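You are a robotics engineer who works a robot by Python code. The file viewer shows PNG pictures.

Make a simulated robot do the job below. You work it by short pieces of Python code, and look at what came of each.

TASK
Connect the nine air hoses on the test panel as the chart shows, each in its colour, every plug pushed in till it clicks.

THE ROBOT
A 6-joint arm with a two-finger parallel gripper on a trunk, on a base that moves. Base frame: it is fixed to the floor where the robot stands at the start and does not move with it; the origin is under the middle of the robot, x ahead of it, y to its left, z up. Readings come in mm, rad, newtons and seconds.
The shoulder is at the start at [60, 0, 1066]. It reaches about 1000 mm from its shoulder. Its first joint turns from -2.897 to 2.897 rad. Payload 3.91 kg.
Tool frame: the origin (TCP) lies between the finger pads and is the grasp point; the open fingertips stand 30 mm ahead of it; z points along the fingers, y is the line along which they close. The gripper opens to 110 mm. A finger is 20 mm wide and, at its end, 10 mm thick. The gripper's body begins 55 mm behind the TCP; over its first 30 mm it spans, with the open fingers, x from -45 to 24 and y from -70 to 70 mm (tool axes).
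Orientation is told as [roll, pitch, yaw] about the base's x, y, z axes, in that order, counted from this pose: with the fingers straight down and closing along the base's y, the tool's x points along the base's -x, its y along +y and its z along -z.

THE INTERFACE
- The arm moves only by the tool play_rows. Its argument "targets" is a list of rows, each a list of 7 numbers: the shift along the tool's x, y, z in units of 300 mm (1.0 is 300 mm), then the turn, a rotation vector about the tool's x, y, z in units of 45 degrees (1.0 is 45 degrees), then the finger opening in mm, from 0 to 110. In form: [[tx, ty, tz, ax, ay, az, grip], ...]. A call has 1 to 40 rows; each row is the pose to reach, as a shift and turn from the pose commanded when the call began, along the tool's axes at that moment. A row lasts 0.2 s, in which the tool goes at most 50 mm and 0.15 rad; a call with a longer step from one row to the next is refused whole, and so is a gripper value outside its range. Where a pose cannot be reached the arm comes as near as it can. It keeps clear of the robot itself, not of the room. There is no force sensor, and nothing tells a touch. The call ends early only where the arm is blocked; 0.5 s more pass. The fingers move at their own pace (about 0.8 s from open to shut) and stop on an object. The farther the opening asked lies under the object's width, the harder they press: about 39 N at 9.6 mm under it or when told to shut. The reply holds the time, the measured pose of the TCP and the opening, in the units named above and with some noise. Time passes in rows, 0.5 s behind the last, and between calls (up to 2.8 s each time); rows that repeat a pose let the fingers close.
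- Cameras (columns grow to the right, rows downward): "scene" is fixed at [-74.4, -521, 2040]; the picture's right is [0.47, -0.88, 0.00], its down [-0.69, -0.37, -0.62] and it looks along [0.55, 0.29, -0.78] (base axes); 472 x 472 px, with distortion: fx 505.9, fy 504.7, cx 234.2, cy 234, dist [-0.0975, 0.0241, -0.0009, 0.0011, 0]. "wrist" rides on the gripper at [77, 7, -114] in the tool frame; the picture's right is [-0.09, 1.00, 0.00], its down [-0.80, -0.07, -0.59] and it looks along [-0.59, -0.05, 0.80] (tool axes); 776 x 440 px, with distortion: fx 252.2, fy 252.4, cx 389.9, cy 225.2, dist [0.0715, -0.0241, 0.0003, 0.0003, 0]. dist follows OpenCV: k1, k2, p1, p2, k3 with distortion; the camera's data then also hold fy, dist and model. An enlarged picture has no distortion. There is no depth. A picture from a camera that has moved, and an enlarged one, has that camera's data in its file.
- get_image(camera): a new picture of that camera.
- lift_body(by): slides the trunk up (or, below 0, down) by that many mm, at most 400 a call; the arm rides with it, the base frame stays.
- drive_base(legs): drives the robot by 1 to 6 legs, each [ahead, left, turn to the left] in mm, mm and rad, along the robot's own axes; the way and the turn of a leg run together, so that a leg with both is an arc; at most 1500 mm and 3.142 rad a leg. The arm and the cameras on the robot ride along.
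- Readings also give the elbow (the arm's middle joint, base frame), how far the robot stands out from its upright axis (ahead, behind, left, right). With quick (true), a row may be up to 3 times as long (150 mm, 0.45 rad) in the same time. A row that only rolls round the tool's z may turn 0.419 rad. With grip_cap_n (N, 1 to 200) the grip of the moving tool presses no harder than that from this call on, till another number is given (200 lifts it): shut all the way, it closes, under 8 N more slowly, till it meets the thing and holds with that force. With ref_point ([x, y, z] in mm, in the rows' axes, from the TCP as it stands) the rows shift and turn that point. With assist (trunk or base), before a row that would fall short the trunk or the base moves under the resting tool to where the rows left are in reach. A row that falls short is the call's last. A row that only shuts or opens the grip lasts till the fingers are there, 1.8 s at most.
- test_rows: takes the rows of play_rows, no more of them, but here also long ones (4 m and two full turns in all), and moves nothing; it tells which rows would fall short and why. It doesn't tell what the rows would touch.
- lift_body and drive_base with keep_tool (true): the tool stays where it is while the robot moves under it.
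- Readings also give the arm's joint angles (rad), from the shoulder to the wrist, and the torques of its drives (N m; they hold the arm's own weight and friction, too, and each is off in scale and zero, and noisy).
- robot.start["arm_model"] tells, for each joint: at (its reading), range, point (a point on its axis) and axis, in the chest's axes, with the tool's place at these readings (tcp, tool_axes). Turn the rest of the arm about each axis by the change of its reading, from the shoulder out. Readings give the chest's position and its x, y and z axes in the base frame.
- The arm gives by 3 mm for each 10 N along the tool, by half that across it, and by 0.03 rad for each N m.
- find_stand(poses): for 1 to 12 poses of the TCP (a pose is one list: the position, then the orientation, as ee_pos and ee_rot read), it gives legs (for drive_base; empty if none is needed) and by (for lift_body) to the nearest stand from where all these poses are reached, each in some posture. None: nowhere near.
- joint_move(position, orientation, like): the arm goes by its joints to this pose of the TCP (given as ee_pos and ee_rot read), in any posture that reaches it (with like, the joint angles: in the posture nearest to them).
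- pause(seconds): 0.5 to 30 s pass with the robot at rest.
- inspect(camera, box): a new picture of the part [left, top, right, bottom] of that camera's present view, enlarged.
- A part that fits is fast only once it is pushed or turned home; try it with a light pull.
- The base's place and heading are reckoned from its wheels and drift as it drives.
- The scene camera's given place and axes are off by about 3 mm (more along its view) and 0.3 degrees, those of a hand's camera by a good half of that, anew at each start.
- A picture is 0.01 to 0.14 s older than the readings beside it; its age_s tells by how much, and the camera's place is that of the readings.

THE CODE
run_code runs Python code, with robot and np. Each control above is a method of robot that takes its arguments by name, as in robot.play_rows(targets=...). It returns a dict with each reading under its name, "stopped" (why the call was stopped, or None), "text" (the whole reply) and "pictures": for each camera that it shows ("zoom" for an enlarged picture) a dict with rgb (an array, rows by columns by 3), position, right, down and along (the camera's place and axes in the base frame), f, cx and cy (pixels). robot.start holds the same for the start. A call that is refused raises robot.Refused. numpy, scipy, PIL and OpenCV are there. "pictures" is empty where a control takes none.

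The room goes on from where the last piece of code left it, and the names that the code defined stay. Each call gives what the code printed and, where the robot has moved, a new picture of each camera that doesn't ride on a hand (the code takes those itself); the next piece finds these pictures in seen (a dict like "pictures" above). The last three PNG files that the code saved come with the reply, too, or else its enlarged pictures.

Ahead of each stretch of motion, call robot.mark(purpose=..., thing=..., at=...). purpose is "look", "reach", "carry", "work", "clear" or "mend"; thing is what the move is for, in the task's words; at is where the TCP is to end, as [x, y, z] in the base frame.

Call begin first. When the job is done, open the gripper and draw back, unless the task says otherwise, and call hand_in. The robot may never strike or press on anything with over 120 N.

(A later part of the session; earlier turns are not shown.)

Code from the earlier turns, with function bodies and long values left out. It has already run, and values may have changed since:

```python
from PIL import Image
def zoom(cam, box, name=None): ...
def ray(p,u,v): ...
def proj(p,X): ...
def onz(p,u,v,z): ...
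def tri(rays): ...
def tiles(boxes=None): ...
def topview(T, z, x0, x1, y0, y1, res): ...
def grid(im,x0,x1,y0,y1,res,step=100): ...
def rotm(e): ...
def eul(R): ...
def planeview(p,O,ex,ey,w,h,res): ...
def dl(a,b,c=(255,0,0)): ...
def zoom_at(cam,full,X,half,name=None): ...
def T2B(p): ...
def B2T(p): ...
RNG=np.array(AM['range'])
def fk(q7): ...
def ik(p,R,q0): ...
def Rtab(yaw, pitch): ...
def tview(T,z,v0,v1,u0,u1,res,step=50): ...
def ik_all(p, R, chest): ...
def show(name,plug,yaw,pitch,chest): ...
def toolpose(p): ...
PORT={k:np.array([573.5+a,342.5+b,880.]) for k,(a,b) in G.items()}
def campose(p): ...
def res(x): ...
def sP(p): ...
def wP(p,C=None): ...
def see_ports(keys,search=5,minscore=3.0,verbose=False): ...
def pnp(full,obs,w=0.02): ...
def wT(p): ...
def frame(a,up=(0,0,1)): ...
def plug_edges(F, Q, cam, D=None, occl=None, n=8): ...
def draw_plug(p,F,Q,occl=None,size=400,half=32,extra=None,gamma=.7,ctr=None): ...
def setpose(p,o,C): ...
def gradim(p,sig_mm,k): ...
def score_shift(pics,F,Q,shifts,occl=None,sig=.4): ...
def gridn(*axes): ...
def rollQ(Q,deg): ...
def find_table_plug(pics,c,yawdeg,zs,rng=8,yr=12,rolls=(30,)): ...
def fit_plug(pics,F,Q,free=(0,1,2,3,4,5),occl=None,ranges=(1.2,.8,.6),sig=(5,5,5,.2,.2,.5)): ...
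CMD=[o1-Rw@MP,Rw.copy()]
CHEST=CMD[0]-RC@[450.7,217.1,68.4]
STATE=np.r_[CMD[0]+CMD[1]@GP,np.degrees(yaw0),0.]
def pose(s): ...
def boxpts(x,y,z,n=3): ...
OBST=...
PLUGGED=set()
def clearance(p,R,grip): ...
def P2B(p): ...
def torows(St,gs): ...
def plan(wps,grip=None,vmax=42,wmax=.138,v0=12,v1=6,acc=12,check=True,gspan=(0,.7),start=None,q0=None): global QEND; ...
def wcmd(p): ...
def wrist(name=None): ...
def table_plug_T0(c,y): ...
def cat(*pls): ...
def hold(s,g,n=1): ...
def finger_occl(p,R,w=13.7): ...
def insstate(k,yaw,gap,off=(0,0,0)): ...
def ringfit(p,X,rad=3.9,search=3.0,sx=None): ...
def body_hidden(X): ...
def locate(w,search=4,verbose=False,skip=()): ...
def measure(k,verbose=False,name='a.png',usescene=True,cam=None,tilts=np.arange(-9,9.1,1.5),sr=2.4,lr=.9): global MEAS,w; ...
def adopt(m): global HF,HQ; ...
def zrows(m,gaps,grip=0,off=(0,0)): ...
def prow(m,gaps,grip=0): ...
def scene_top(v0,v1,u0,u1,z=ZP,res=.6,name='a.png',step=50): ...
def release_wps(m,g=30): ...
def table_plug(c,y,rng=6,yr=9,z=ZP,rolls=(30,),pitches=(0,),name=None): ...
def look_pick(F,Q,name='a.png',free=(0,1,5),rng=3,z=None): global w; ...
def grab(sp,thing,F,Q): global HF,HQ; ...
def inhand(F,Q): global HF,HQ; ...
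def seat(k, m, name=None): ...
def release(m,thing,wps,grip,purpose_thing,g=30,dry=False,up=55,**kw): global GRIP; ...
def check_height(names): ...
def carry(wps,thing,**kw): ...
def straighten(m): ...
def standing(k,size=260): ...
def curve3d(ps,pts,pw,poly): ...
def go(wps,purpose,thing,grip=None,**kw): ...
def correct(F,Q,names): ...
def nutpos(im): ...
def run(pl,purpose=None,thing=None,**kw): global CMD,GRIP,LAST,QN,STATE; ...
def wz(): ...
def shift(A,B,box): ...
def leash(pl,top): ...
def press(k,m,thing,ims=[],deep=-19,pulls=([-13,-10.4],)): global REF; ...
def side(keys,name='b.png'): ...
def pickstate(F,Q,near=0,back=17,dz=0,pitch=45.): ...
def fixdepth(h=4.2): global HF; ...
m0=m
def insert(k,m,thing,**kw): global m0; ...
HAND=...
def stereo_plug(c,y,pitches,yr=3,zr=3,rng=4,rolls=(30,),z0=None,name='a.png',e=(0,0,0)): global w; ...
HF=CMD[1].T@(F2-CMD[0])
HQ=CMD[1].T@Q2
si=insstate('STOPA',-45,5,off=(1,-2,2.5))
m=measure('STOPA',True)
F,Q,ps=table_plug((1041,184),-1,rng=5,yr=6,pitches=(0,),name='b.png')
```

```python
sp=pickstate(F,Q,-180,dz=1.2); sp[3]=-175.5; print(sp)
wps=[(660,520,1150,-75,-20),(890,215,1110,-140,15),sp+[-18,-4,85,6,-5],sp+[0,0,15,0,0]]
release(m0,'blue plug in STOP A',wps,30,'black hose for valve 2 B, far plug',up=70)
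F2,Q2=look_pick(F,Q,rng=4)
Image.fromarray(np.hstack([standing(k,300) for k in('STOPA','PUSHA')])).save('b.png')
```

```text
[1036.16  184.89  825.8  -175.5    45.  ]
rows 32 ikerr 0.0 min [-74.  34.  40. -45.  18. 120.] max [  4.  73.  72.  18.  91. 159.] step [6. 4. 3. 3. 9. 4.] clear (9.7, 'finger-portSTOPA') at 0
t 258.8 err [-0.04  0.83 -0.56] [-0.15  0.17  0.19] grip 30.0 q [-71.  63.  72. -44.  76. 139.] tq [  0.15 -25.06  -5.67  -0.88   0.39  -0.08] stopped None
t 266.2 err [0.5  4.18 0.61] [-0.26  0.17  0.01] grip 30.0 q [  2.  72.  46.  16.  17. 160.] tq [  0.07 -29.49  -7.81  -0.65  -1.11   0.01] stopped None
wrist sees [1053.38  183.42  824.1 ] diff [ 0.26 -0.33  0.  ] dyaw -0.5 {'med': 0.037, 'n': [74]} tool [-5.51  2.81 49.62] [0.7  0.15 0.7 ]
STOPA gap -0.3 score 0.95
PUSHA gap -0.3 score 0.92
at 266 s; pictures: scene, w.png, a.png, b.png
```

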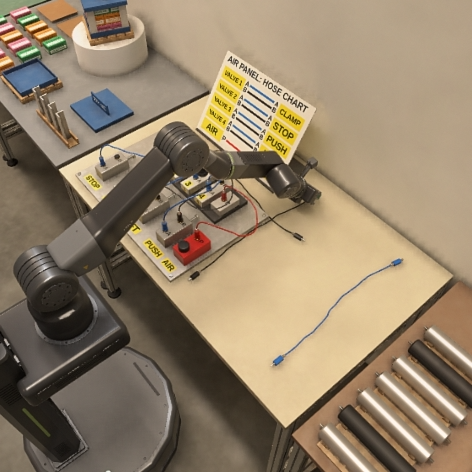

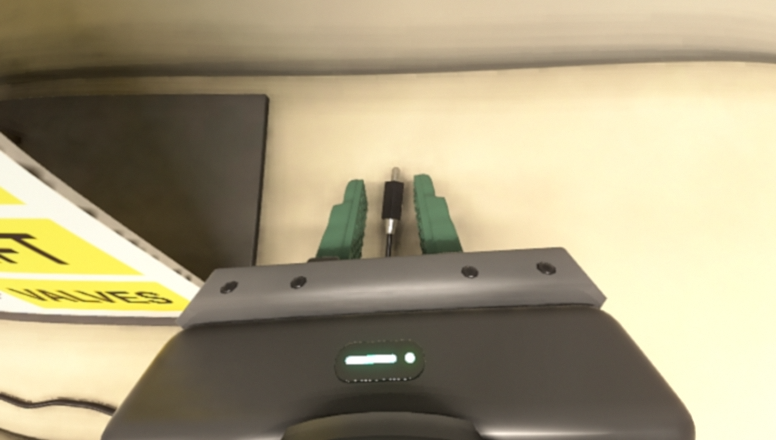

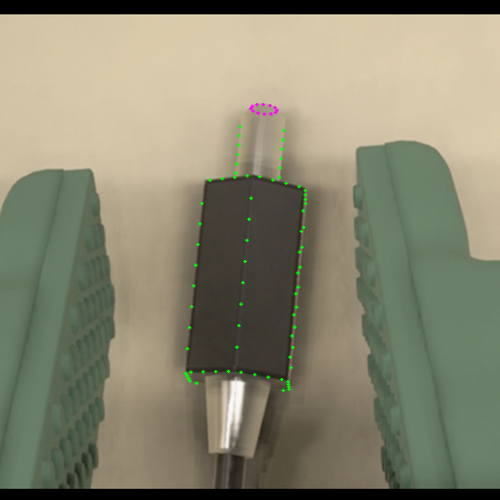

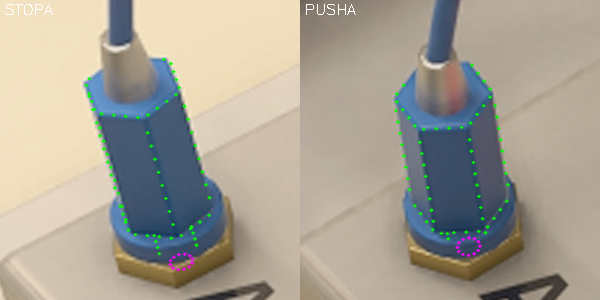

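```python
sp=pickstate(F2,Q2,-180,dz=1.0); sp[3]=-175.5
a=np.array([np.cos(np.radians(4.5)),np.sin(np.radians(4.5)),0]); Fe=np.r_[sp[:2],F2[2]]+17*a; Qe=rollQ(frame(a),30)
grab(sp,'black hose for valve 2 B, far plug',Fe,Qe)
fixdepth()
si=insstate('V2B',-70,5,off=(0,-2.8,2.5)); print(si)
wps=[(1020,160,890,-173,44),(960,70,1080,-165,40),(900,45,1210,-152,34),(845,240,1190,-118,5),(825,420,1115,-85,-28),(822,518,1015,-71,-42),si+[0,0,35,0,0],si]
carry(wps,'black hose to valve 2 B',vmax=38)
zoom('scene',[110,100,340,330],'b.png')
m=measure('V2B',True)
```

```text
t 267.6 err [1.23 2.92 0.61] [-0.08 -0.04  0.11] grip 13.9 q [  2.  74.  45.  17.  17. 159.] tq [  0.38 -27.32  -7.66  -0.52  -0.86  -0.09] stopped None
wrist sees [1053.35  185.93  824.1 ] diff [-0.03 -0.13  0.  ] dyaw -0.7 {'med': 0.04, 'n': [74]} tool [ 5.17  0.13 38.81] [0.71 0.01 0.71]
inhand [ 5.04  0.11 39.1 ]
[822.65 526.3  916.56 -70.   -45.  ]
rows 33 ikerr 0.0 min [-41.  45.  29. -42.  17. 113.] max [ 19.  74.  48.  25. 101. 159.] step [5. 4. 5. 5. 8. 5.] clear (17.6, 'finger-portV2A') at 31
t 275.3 err [ 0.57  1.65 -0.51] [0.19 0.2  0.35] grip 13.8 q [-41.  70.  49. -42.  83. 124.] tq [  0.47 -28.84  -7.45  -1.13   0.07  -0.04] stopped None
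V2B [ 0.32 -4.55  0.  ] 3.88 3.36
V1A [-0.04 -3.3   0.  ] 3.98 5.7
V1B [ 0.65 -3.55  0.  ] 3.92 4.59
cam ['V2B', 'V1A', 'V1B'] [-0.34  2.18 -0.99] [0.02 0.01 0.26] res 0.01
tool err [ 0.25  2.37 -1.04] | pred tip [ 0.34 -0.37  6.46] | search 2.1 0.0 [ 0.3 -0.  -0.2] 
FIT tip [ 0.29 -0.31  6.45] tilt [0.77 0.67] {'med': 0.052, 'n': [74, 59]} inhand [ 5.05  0.02 39.1 ] [0.71 0.02 0.7 ]
at 277 s; pictures: scene, b.png, w.png, a.png
```

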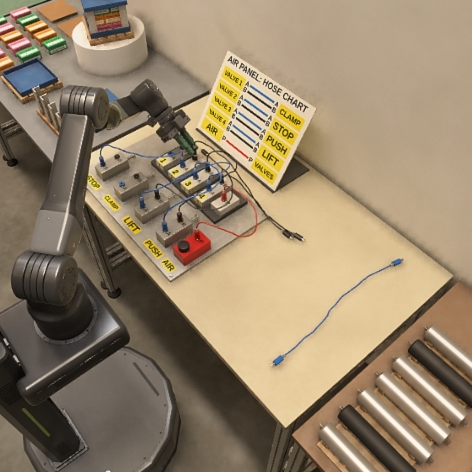

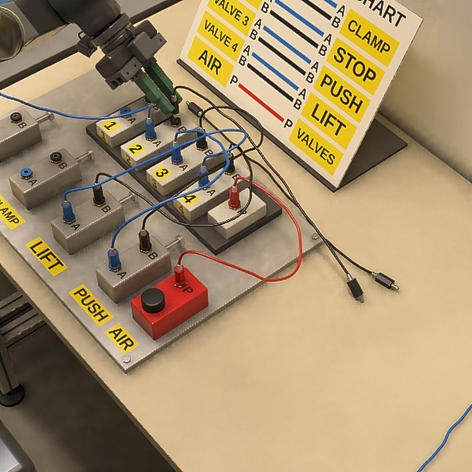

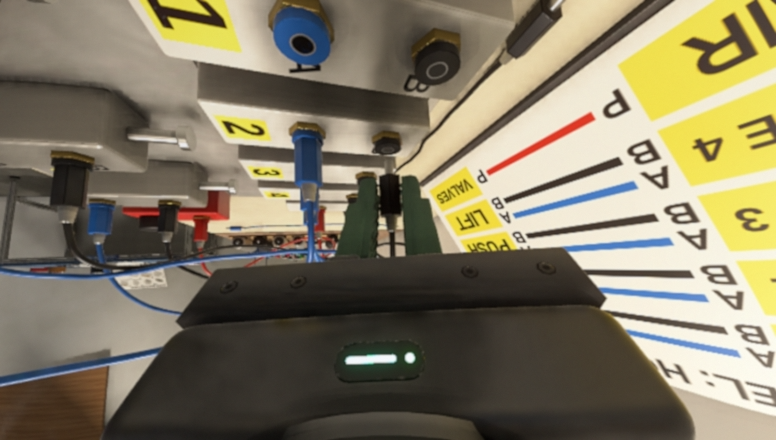

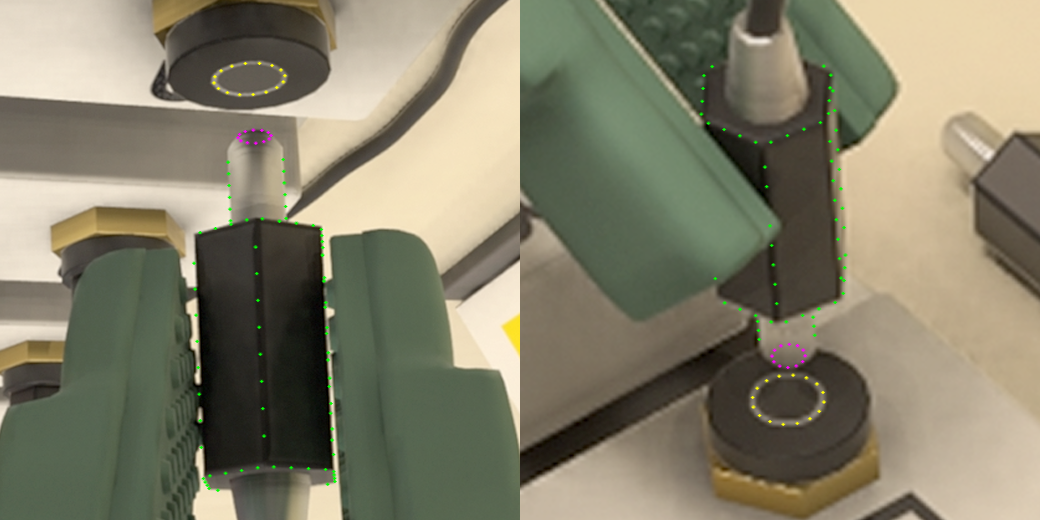

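```python
insert('V2B',straighten(m),'black plug in valve 2 B')
PLUGGED.add('V2B')
zoom('scene',[185,135,315,265],'c.png')
scene_top(760,960,40,360,res=.35,name='b.png')
```

```text
pitch -> -45.4 tilt [0.89 0.33]
t 278.3 err [-0.22  2.12  1.39] [-0.32 -0.16  0.28] grip 13.8 q [-41.  71.  49. -43.  82. 125.] tq [ -1.66 -26.74  -6.57  -0.29  -0.43   0.  ] stopped None
cam ['V1A', 'V1B'] [-0.04  2.6  -0.49] [ 0.07 -0.08 -0.03] res 0.01
tool err [-0.08  2.61 -0.58] | pred tip [-0.37  0.23 -4.05] | search 2.03 0.0 [ 0.3 -0.   0. ] 
FIT tip [-0.29 -0.17 -4.02] tilt [ 0.92 -0.32] {'med': 0.064, 'n': [74, 59]} inhand [ 4.83  0.03 39.27] [0.7  0.01 0.71]
gap of body above collar 7.5 score 0.86
t 279.4 err [-0.2   3.58  8.58] [-0.47 -0.43  0.43] grip 13.8 q [-41.  72.  49. -43.  82. 126.] tq [  0.57 -18.5   -3.76   1.23  -1.48  -0.03] stopped None
gap of body above collar -1.05 score 0.72
t 280.1 err [0.51 1.66 0.48] [-0.   -0.04  0.34] grip 13.8 q [-41.  72.  49. -42.  81. 126.] tq [ -1.68 -29.11  -6.56  -0.84   0.71  -0.06] stopped None
cmd -10.7 MOVED 0.08 match 0.99
gap of body above collar -0.75 score 0.77
at 280 s; pictures: scene, a.png, c.png, b.png
```

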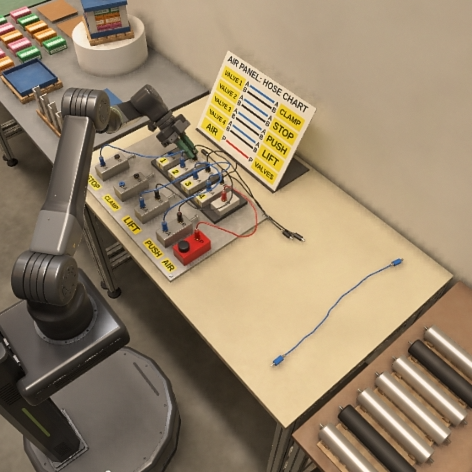

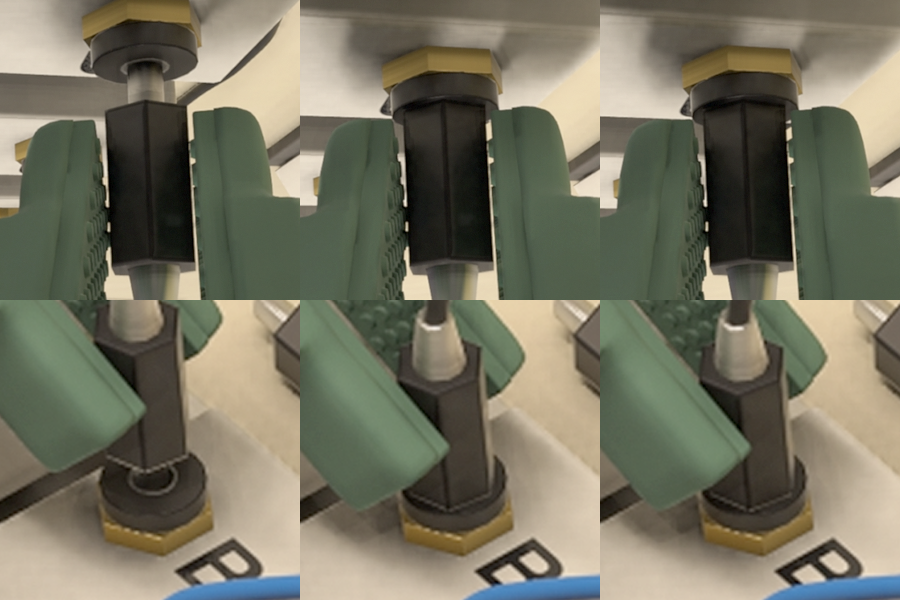

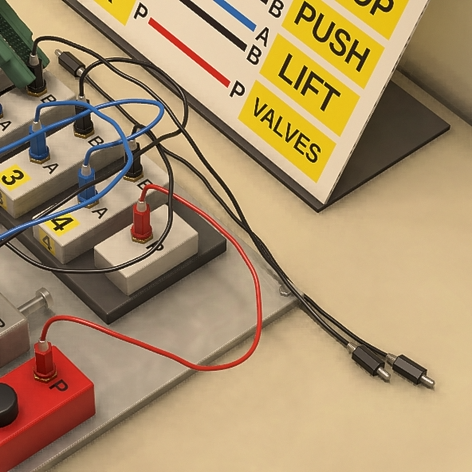

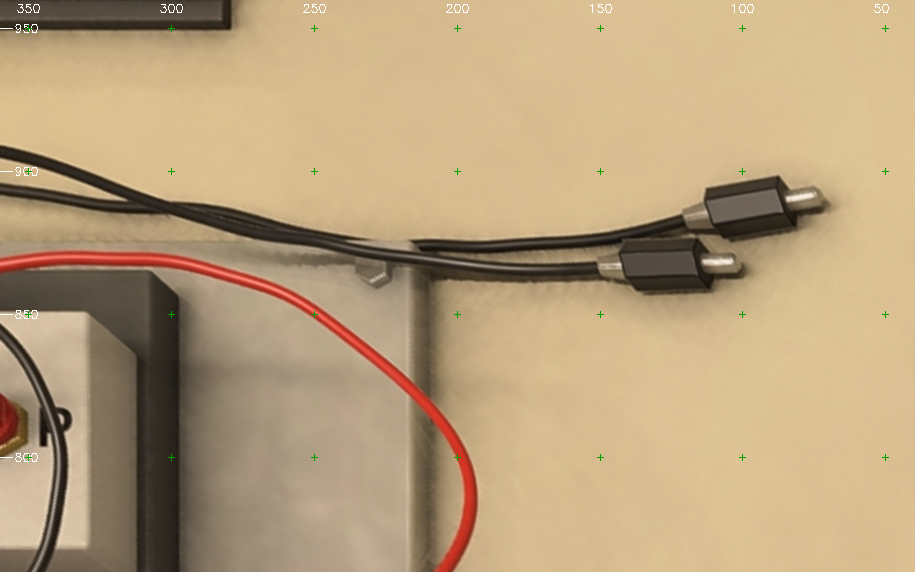

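```python
F,Q,ps=table_plug((867,127),-90,rng=3,yr=6,pitches=(0,3,6),rolls=(30,0),name='b.png')
sp=pickstate(F,Q,90,dz=3.2,pitch=43); print(sp,clearance(*pose(sp),22))
wps=[(810,440,1140,-40,-22),(855,170,1100,55,18),sp+[0,-6,95,-3,-5],sp+[-2,0,14,0,0]]
release(m0,'black plug in valve 2 B',wps,23,'black hose, second plug',up=70,wmax=.13)
F2,Q2=look_pick(F,Q,rng=5)
```

```text
plug F [867.71 113.55 824.1 ] dir -87.5 score 0.97 roll 30 pitch 0 {'med': 0.066, 'n': [78]}
[866.97 130.53 827.8   92.48  43.  ] (32.1, 'hand-plate')
rows 34 ikerr 0.0 min [-43.  37.  32. -50.  62. -70.] max [ -2.  72.  61.  -0. 103. 126.] step [ 3.  6.  5.  5.  7. 11.] clear (6.3, 'finger-portV2B') at 0
t 281.0 err [-0.05  1.97  1.18] [-0.37  0.29 -0.05] grip 29.7 q [-41.  72.  48. -42.  82. 125.] tq [  0.18 -27.83  -7.91  -1.02   0.29  -0.04] stopped None
t 288.2 err [1.11 1.49 0.13] [-0.27  0.16  0.04] grip 23.9 q [ -6.  70.  62. -50.  63. -57.] tq [  0.19 -27.48  -6.3   -0.78   0.07  -0.05] stopped None
wrist sees [866.76 113.04 824.1 ] diff [-0.94 -0.5   0.  ] dyaw -0.7 {'med': 0.024, 'n': [74]} tool [-5.   -1.03 50.67] [0.73 0.01 0.68]
at 288 s; pictures: scene, b.png, w.png, a.png
```

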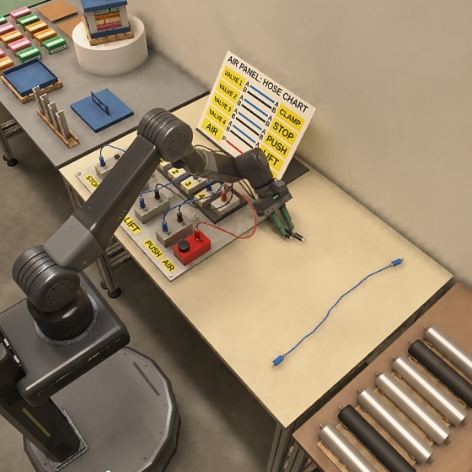

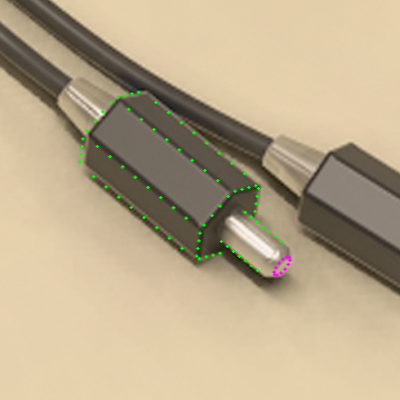

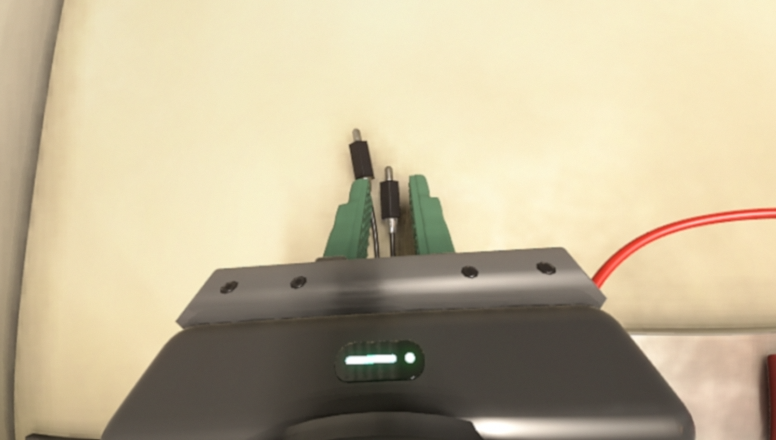

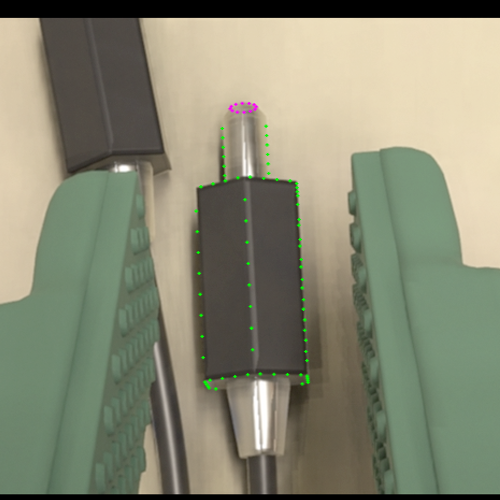

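```python
sp=pickstate(F2,Q2,90,dz=2.6,pitch=43); sp[:3]+=CMD[1][:,1]*2.5
grab(sp,'black hose, second plug',F2+CMD[1][:,1]*2.5,Q2)
```

```text
t 289.9 err [0.42 1.38 1.83] [-0.15  0.12  0.1 ] grip 14.1 q [ -6.  72.  61. -51.  62. -56.] tq [ -0.03 -23.48  -4.43   0.01   0.06  -0.17] stopped None
wrist sees [864.93 113.54 824.1 ] diff [0.66 0.61 0.  ] dyaw 1.6 {'med': 0.071, 'n': [61]} tool [ 4.13 -0.68 39.22] [ 0.73 -0.03  0.68]
at 290 s; pictures: scene, w.png, a.png
```

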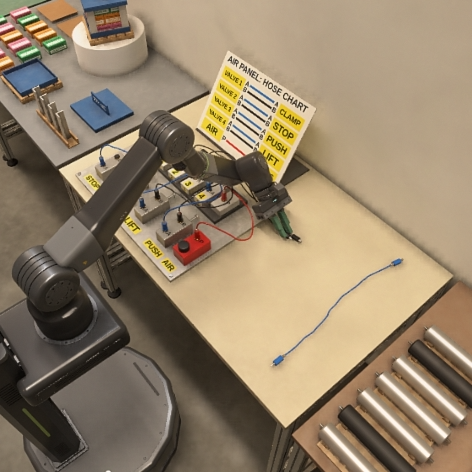

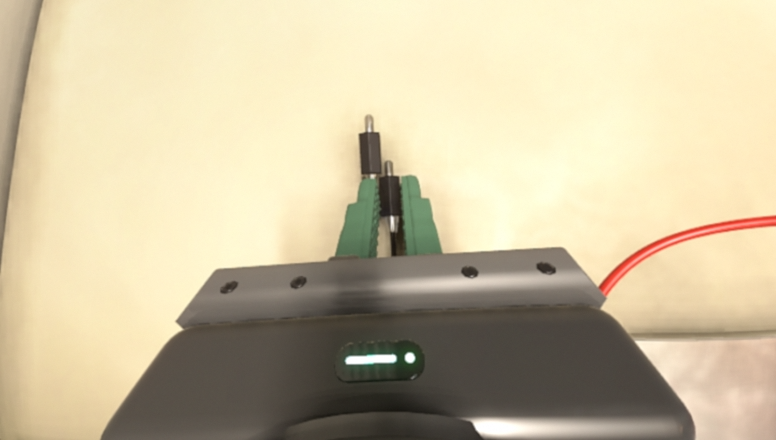

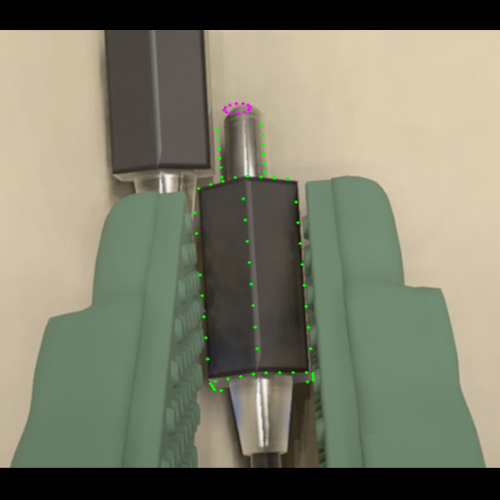

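```python
def squareup():
    global HF,HQ
    HF[1]=-0.2; a=HQ[:,2].copy(); a[1]=0; a/=np.linalg.norm(a); HQ=np.stack([[a[2],0,-a[0]],[0,1,0],a],1)
squareup(); fixdepth(2.2)
si=insstate('STOPB',-72,5,off=(1,-2,2)); print(si)
wps=[STATE+[-2,2,70,0,-3],(850,250,1110,70,15),(760,430,1160,15,-10),(635,610,1095,-45,-33),si+[-2,4,70,0,2],si]
carry(wps,'black hose to STOP B',wmax=.135)
zoom('scene',[70,100,320,350],'b.png')
m=measure('STOPB',True,sr=3.3)
```

```text
inhand [ 3.81 -0.23 39.87]
[628.55 704.18 915.62 -72.   -47.  ]
rows 34 ikerr 0.0 min [-63.  26.  38. -51.  62. -71.] max [ -5.  72.  80.   1. 103. 140.] step [ 5.  6.  8.  6.  7. 14.] clear (23.3, 'finger-portSTOPA') at 32
t 297.1 err [-1.21 -0.15 -0.38] [0.06 0.23 0.03] grip 14.1 q [-63.  72.  46. -32.  98. 140.] tq [ -0.68 -28.26  -7.18  -1.01   0.36   0.03] stopped None
CLAMPA [ 0.15 -7.49  0.  ] 3.76 2.99
STOPB [ 1.63 -5.49  0.  ] 3.97 3.75
V1A [ 6.   -9.06  0.  ] 3.93 3.48
V1B [ 7.92 -9.5   0.  ] 3.95 2.58
cam ['CLAMPA', 'STOPB', 'V1A', 'V1B'] [-0.36  1.32 -1.95] [-0.08  0.13  0.02] res 0.02
tool err [-0.37  1.3  -1.84] | pred tip [ 0.55 -0.75  5.18] | search 1.97 1.5 [1.8 0.3 0.2] 
FIT tip [ 0.88 -2.27  4.56] tilt [-0.76  0.91] {'med': 0.06, 'n': [73, 64]} inhand [ 3.05 -0.32 41.6 ] [ 0.74 -0.01  0.67]
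at 297 s; pictures: scene, b.png, w.png, a.png
```

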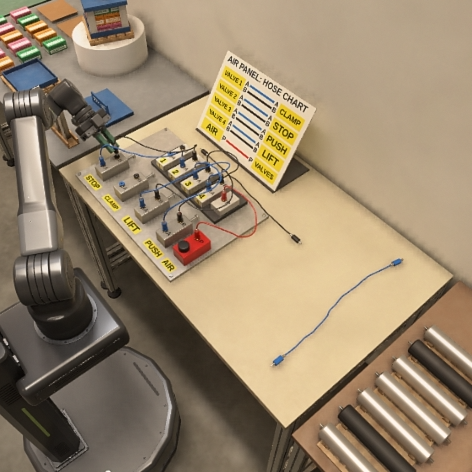

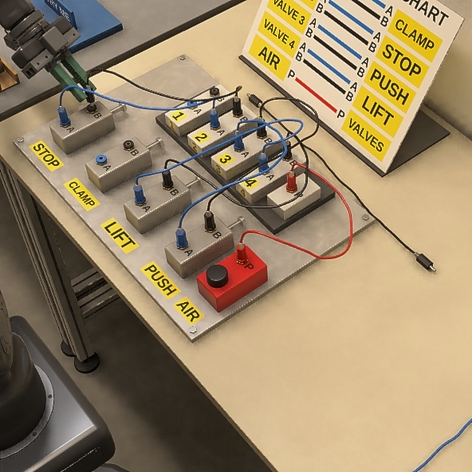

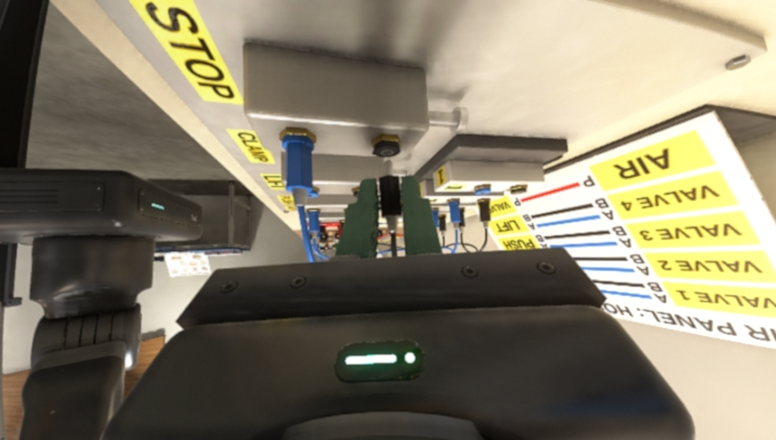

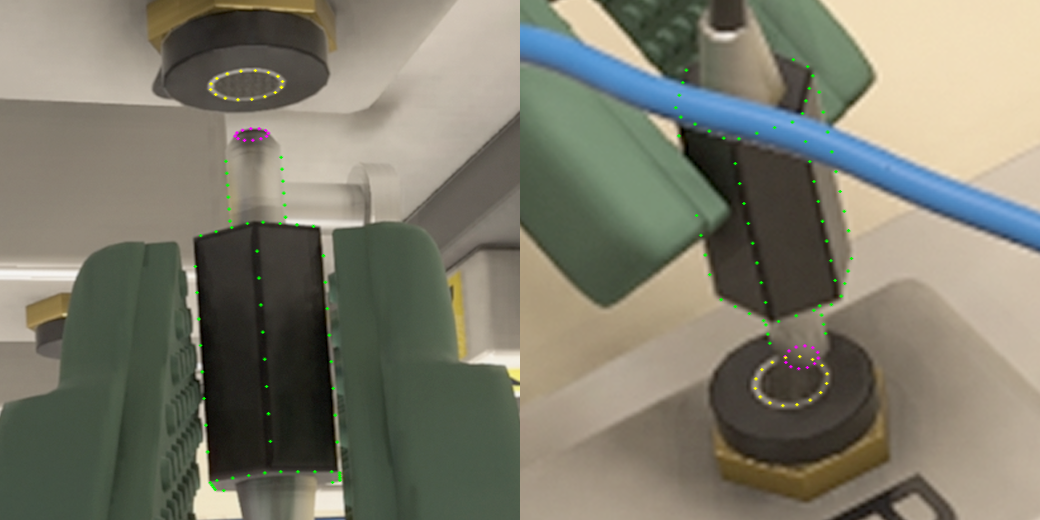

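```python
m['tip'][:2]*=0.85
insert('STOPB',straighten(m),'black plug in STOP B')
side(['STOPA','V2A','V2B'],'b.png')
```

```text
pitch -> -48.1 tilt [-0.42 -0.14]
t 298.1 err [-1.68  1.09  0.12] [-0.14  0.15  0.19] grip 14.1 q [-63.  73.  44. -32.  99. 140.] tq [ -1.22 -27.28  -8.23  -0.83  -0.3   -0.02] stopped None
cam ['V1A'] [0.26 0.18 0.03] [ 0.   -0.01  0.04] res 0.0
tool err [0.34 0.2  0.03] | pred tip [ 0.95 -1.38 -2.64] | search 1.81 -1.5 [-1.5 -0.   0. ] 
FIT tip [ 0.35  0.36 -2.27] tilt [-0.27 -0.61] {'med': 0.098, 'n': [74, 63]} inhand [ 4.07 -0.31 39.9 ] [ 0.74 -0.01  0.67]
gap of body above collar 10.2 score 0.88
t 299.3 err [-2.02  3.59  7.82] [-0.67 -0.26  0.11] grip 14.1 q [-63.  74.  44. -32.  99. 141.] tq [ -1.24 -19.47  -5.4    1.18  -2.42   0.01] stopped None
gap of body above collar 0.6 score 0.82
t 299.9 err [-1.18  1.72 -0.18] [-0.13  0.28  0.12] grip 14.1 q [-63.  74.  44. -32.  99. 141.] tq [  0.86 -29.13  -9.02  -1.84  -0.19   0.05] stopped None
cmd -10.7 MOVED 0.09 match 0.99
gap of body above collar 0.3 score 0.82
at 300 s; pictures: scene, c.png, a.png, b.png
```

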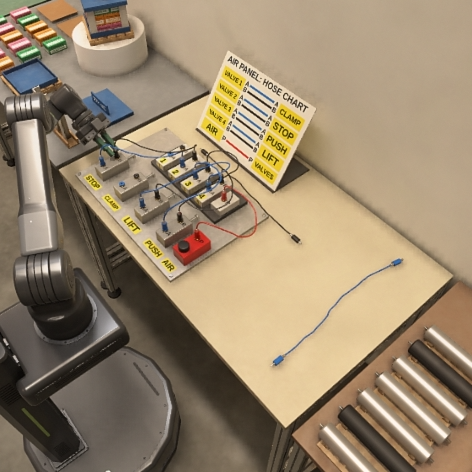

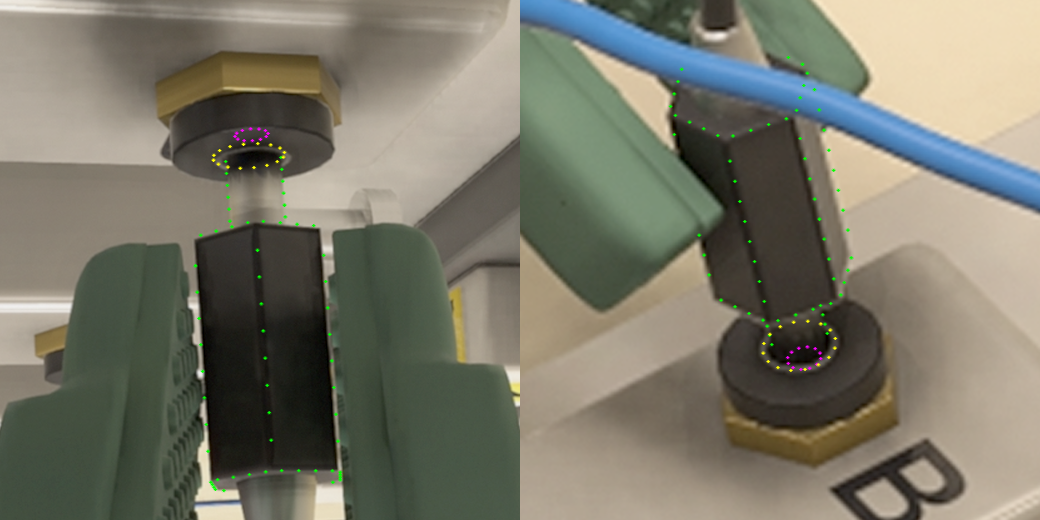

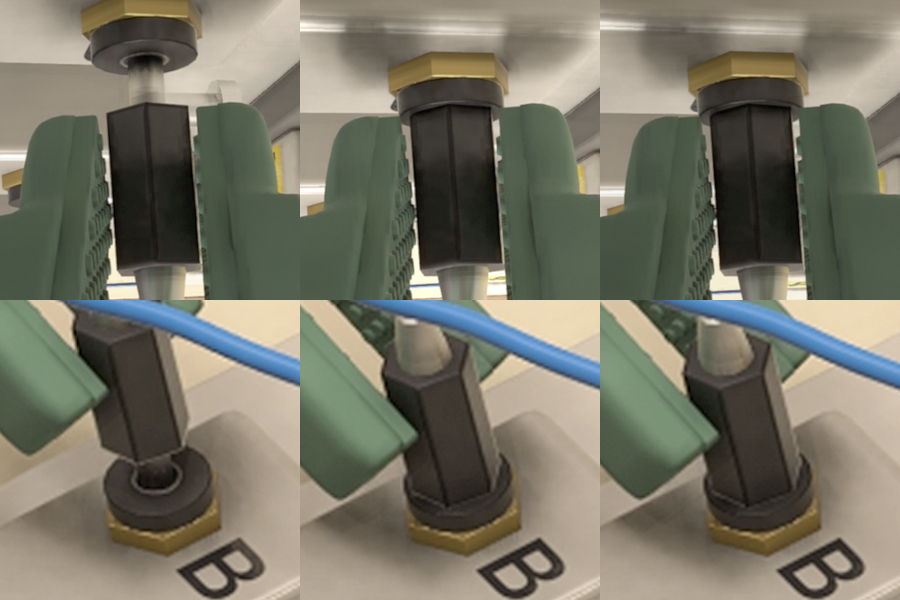

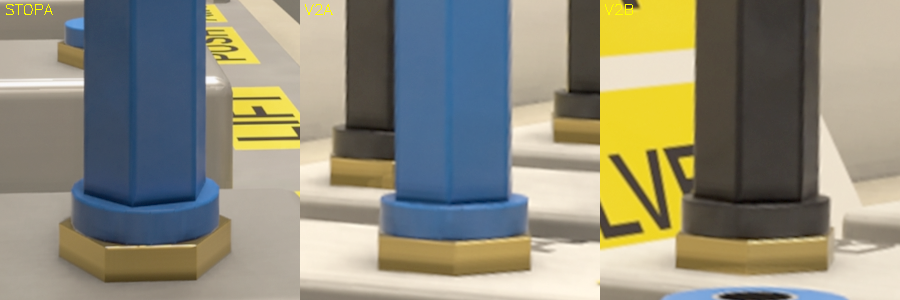

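```python
PLUGGED.add('STOPB')
print(PLUGGED)
import inspect as _i
im=scene_top(450,1150,-350,850,res=1.0,name='a.png')
```

```text
{'LIFTA', 'VP', 'V4B', 'PUSHA', 'V2B', 'LIFTB', 'STOPB', 'V4A', 'V3A', 'V2A', 'STOPA', 'PUSHB', 'AIR', 'V3B'}
at 300 s; pictures: a.png
```

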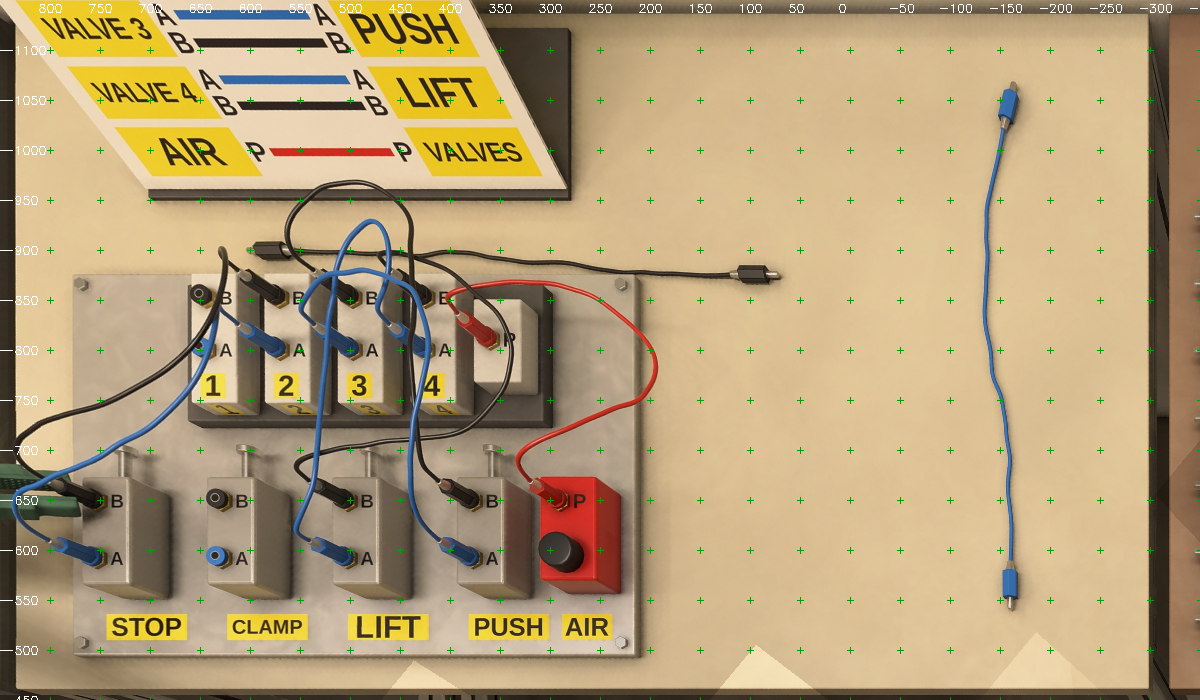

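```python
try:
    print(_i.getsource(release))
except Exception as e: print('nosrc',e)
F,Q,ps=table_plug((898,580),90,rng=5,yr=8,pitches=(0,3,6),name='b.png')
print(F,Q,ps)
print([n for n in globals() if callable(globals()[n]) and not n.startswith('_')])
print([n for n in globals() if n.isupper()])
```

```text
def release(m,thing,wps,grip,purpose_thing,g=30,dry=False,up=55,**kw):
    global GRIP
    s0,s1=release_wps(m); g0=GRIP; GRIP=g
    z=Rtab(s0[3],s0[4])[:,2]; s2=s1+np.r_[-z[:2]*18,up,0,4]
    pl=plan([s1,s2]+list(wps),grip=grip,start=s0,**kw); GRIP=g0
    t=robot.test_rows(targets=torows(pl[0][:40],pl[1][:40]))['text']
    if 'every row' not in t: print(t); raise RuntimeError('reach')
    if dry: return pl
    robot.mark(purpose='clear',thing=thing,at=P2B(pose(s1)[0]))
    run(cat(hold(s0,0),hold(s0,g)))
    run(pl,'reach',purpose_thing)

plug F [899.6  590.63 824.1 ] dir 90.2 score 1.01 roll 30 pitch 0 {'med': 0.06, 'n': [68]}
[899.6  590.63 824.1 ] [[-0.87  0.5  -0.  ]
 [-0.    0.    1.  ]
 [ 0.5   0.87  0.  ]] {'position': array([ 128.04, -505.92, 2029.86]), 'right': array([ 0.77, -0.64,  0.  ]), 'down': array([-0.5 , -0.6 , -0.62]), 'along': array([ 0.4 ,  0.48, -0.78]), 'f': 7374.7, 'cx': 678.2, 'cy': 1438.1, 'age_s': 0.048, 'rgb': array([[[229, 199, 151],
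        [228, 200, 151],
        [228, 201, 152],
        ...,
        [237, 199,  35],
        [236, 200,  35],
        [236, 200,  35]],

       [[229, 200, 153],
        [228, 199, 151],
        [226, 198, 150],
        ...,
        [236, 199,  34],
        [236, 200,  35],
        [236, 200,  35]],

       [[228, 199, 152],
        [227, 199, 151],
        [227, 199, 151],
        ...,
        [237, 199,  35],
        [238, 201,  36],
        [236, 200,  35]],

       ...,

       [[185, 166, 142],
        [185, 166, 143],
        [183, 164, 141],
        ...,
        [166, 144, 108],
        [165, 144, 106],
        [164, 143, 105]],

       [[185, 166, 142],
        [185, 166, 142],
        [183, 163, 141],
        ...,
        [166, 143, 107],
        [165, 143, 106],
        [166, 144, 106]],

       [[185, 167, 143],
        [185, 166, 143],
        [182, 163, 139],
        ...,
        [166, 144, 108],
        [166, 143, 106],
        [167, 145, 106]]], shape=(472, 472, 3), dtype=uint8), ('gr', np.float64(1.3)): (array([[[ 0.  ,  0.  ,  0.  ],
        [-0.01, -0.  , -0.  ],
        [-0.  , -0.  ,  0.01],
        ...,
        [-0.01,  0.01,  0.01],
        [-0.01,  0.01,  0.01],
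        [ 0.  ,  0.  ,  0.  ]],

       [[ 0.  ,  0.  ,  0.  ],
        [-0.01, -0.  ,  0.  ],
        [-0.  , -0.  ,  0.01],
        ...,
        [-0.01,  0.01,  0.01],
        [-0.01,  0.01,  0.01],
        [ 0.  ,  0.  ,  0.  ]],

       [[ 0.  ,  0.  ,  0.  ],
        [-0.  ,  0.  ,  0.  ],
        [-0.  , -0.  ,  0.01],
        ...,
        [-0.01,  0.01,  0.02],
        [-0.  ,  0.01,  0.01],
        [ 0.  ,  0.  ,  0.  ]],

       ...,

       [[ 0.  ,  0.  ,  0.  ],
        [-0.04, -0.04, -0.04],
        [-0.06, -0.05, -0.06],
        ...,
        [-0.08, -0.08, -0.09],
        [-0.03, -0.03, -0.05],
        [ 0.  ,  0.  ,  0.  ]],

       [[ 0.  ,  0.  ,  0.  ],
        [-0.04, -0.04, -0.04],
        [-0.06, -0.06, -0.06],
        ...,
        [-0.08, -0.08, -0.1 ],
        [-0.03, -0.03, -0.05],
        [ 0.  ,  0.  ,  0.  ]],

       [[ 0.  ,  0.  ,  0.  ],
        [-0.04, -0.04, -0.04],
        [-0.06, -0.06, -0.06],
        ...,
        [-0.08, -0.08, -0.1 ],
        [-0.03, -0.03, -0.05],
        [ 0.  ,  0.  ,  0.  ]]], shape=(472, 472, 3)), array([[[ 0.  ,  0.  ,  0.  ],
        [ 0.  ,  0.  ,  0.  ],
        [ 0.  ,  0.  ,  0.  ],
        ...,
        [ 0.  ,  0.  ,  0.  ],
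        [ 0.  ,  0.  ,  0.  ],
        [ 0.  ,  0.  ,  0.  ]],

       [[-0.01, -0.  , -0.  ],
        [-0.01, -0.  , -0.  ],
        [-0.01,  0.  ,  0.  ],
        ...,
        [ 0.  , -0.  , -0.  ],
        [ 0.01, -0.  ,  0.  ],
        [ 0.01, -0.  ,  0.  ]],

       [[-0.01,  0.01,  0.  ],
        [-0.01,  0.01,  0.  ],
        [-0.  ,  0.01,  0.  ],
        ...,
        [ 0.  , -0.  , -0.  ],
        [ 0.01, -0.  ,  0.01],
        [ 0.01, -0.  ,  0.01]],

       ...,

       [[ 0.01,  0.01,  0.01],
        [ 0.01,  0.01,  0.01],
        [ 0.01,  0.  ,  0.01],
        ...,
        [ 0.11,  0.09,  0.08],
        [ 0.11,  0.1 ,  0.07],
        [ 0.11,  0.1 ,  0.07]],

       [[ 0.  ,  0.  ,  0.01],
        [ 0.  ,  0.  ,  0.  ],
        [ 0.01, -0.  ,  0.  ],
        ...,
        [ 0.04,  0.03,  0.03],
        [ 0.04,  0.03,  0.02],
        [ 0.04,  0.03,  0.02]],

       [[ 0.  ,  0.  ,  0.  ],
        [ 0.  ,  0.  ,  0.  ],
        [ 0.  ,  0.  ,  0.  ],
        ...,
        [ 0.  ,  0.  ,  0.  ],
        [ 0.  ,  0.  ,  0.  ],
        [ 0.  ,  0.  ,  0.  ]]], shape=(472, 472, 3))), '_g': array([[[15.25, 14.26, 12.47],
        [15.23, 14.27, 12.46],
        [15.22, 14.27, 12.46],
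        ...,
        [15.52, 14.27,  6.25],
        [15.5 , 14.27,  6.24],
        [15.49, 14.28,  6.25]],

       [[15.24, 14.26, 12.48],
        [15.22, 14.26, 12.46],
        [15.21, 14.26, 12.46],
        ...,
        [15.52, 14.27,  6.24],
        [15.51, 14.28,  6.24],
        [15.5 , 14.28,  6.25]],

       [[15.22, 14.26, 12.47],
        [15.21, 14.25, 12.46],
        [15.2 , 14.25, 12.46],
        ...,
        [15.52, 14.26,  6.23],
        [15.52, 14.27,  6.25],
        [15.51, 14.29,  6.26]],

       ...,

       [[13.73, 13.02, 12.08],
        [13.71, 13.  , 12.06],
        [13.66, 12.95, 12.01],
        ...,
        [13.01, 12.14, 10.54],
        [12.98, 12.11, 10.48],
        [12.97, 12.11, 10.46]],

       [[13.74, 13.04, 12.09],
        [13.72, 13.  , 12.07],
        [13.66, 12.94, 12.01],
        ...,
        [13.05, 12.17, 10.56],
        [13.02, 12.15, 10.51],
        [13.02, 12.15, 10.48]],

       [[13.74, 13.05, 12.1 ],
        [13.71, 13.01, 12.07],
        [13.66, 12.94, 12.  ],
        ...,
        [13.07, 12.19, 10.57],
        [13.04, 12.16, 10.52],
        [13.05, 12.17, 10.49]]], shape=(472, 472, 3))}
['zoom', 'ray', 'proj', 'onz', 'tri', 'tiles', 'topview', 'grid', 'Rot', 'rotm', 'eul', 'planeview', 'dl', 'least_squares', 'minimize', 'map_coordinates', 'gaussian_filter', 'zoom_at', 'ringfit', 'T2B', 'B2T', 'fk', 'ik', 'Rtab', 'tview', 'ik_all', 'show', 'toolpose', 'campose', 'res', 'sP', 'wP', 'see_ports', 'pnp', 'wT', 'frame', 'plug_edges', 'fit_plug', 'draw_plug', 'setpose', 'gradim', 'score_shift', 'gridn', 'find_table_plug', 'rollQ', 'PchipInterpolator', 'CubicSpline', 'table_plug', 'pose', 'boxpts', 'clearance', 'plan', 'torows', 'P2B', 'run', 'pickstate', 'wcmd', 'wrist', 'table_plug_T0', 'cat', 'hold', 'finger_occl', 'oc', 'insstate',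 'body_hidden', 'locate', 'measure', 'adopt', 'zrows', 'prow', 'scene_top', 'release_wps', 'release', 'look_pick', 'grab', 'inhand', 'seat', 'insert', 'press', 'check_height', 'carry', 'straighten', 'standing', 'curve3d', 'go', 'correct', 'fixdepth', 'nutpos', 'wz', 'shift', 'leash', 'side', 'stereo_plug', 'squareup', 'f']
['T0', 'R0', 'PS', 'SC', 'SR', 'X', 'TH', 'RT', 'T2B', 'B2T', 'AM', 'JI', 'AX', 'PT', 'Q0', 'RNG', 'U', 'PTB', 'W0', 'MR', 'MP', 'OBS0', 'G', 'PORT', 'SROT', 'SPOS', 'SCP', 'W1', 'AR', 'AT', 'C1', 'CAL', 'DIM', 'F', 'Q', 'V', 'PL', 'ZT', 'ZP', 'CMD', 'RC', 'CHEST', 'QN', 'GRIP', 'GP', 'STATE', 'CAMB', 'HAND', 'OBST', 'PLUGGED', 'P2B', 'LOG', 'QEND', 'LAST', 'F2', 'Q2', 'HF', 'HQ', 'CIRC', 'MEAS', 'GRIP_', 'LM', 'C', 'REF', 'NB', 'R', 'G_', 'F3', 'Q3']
at 300 s; pictures: b.png
```

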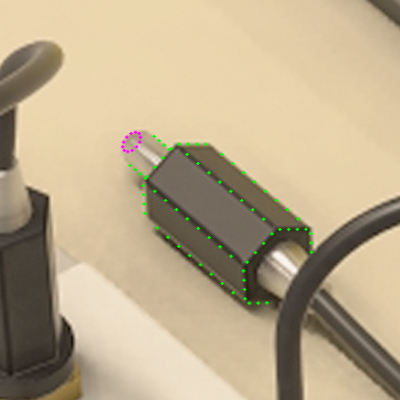

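```python
for p in (38,42,45,48):
    sp=pickstate(F,Q,-90,dz=1.0,pitch=p)
    print(p,sp,clearance(*pose(sp),26)); show('pick',sp[:3],-90,p,CHEST)
for y in (-50,-60,-70,-80,-90):
    for p in (-45,-50):
        show('V1B %d'%p,PORT['V1B']+[0,0,25],y,p,CHEST)
print(np.degrees(RNG))
z=zoom('scene',[40,90,260,310],'a.png'); w=wrist('b.png')
```

```text
38 [899.65 573.63 825.6  -89.81  38.  ] (2.7, 'finger-plate')
pick           yaw  -90 [-18  77  32  41  65  92]
42 [899.65 573.63 825.6  -89.81  42.  ] (2.7, 'finger-plate')
pick           yaw  -90 [-16  77  32  45  65  88]
45 [899.65 573.63 825.6  -89.81  45.  ] (0.0, 'hand-valves')
pick           yaw  -90 [-15  78  32  49  65  86]
48 [899.65 573.63 825.6  -89.81  48.  ] (0.0, 'hand-valves')
pick           yaw  -90 [-15  78  32  52  66  84]
V1B -45        yaw  -50 [-45  70  52 -48  71 117]
V1B -50        yaw  -50 [-46  72  52 -53  73 120]
V1B -45        yaw  -60 [-45  74  43 -44  81 119]
V1B -50        yaw  -60 [-46  76  42 -48  83 121]
V1B -45        yaw  -70 [-45  79  32 -40  92 121]
V1B -50        yaw  -70 [-45  81  30 -44  94 122]
V1B -45        yaw  -80 [-44  85  18 -37 103 123]
V1B -50        yaw  -80 [-44  88  13 -42 107 122]
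V1B -45        yaw  -90 None
V1B -50        yaw  -90 None
[[-164.  164.]
 [ -84.  118.]
 [   0.    0.]
 [   2.  152.]
 [-164.  164.]
 [-115.  115.]
 [-172.  172.]]
at 300 s; pictures: a.png, b.png
```

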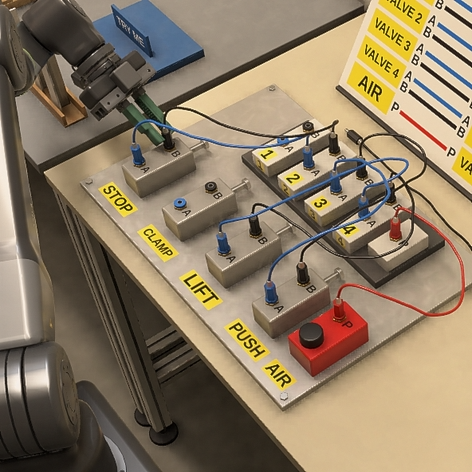

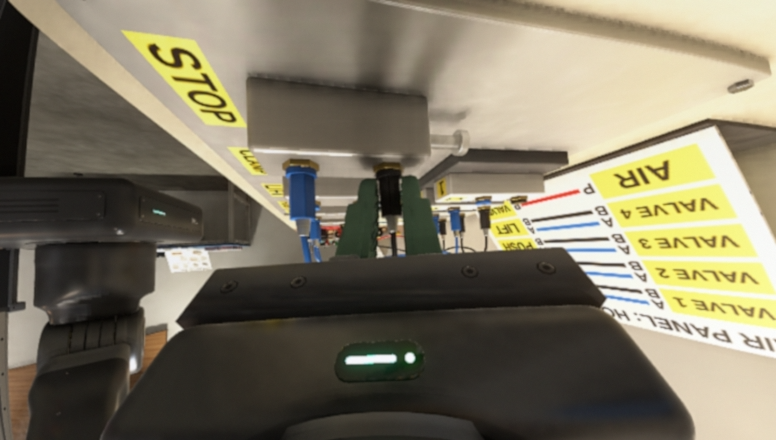

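```python
sp=pickstate(F,Q,-90,dz=1.0,pitch=40); sp[3]=-88.5
def clear2(s,g):
    p,R=pose(s); X=p+HAND@R.T; out={}
    obs=dict(OBST)
    for k,v in PORT.items(): obs['port'+k]=((v[0]-9,v[0]+9),(v[1]-9,v[1]+9),(0,920 if k in PLUGGED else 880))
    for i in range(7): obs[f'chart{i}']=((953+i*19,1125),(280,705),(0,830+i*50))
    for k,b in obs.items():
        b=np.array(b,float); out[k]=round(float(np.linalg.norm(np.maximum(np.maximum(b[:,0]-X,X-b[:,1]),0),axis=1).min()),1)
    return sorted(out.items(),key=lambda x:x[1])[:5]
print(clear2(sp,24))
wps=[[720,735,1050,-76,-25],[860,655,1020,-84,15],[899,588,915,-88.5,38],sp+[0,0,22,0,0]]
pl=release(m0,'black hose, plug at STOP B',wps,24,'black hose for valve 1 B, left plug',up=70,wmax=.13,dry=True)
for s in pl[0][::2]: print(s.round(),clear2(s,24)[:2])
```

```text
[('valves', 5.7), ('portV2B', 12.2), ('chart1', 14.6), ('portV3B', 17.5), ('chart2', 32.9)]
rows 20 ikerr 0.0 min [-65.  67.   9. -32.  67.  91.] max [-17.  76.  44.  42. 111. 141.] step [4. 3. 8. 7. 6. 6.] clear (10.0, 'finger-portSTOPB') at 0
[624. 718. 910. -72. -48.] [('portSTOPA', 65.1), ('portSTOPB', 78.1)]
[617. 741. 973. -72. -47.] [('portSTOPA', 125.6), ('portSTOPB', 138.1)]
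[ 651.  742. 1033.  -73.  -37.] [('portSTOPA', 180.2), ('portSTOPB', 184.5)]
[ 725.  734. 1050.  -76.  -24.] [('portSTOPB', 204.2), ('portSTOPA', 216.3)]
[ 783.  711. 1044.  -79.  -10.] [('chart4', 213.5), ('chart5', 214.4)]
[ 833.  680. 1032.  -82.    5.] [('chart5', 159.5), ('chart4', 159.6)]
[ 869.  644. 1011.  -85.   19.] [('chart4', 113.1), ('chart5', 119.7)]
[893. 606. 956. -88.  33.] [('chart3', 68.0), ('chart4', 77.7)]
[899. 582. 896. -88.  39.] [('portV2B', 29.8), ('chart2', 38.0)]
[900. 575. 857. -88.  40.] [('portV2B', 12.6), ('portV3B', 27.3)]
at 300 s; pictures: scene
```

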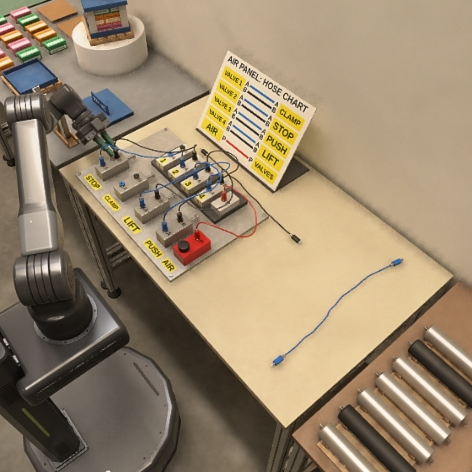

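```python
release(m0,'black hose, plug at STOP B',wps,24,'black hose for valve 1 B, left plug',up=70,wmax=.13)
F2,Q2=look_pick(F,Q,rng=5)
Image.fromarray(np.hstack([standing(k) for k in('STOPB','STOPA','V2B')])).save('b.png')
```

```text
rows 20 ikerr 0.0 min [-65.  67.   9. -32.  67.  91.] max [-17.  76.  44.  42. 111. 141.] step [4. 3. 8. 7. 6. 6.] clear (10.0, 'finger-portSTOPB') at 0
t 301.1 err [-1.57  1.88  0.92] [-0.11  0.41  0.05] grip 30.1 q [-63.  74.  44. -32.  99. 140.] tq [ -0.21 -28.32  -7.44  -1.1    0.36  -0.04] stopped None
t 305.7 err [-1.55  2.84  0.46] [-0.25  0.35  0.3 ] grip 24.1 q [-17.  75.  33.  42.  67.  91.] tq [ -0.58 -29.86  -8.03   0.09  -0.35  -0.03] stopped None
wrist sees [900.81 591.39 824.1 ] diff [1.22 0.77 0.  ] dyaw 0.3 {'med': 0.018, 'n': [63]} tool [-7.28  1.62 55.16] [0.77 0.02 0.64]
STOPB gap 2.7 score 0.14
STOPA gap -0.45 score 0.62
V2B gap 0.15 score 0.84
at 306 s; pictures: scene, w.png, a.png, b.png
```

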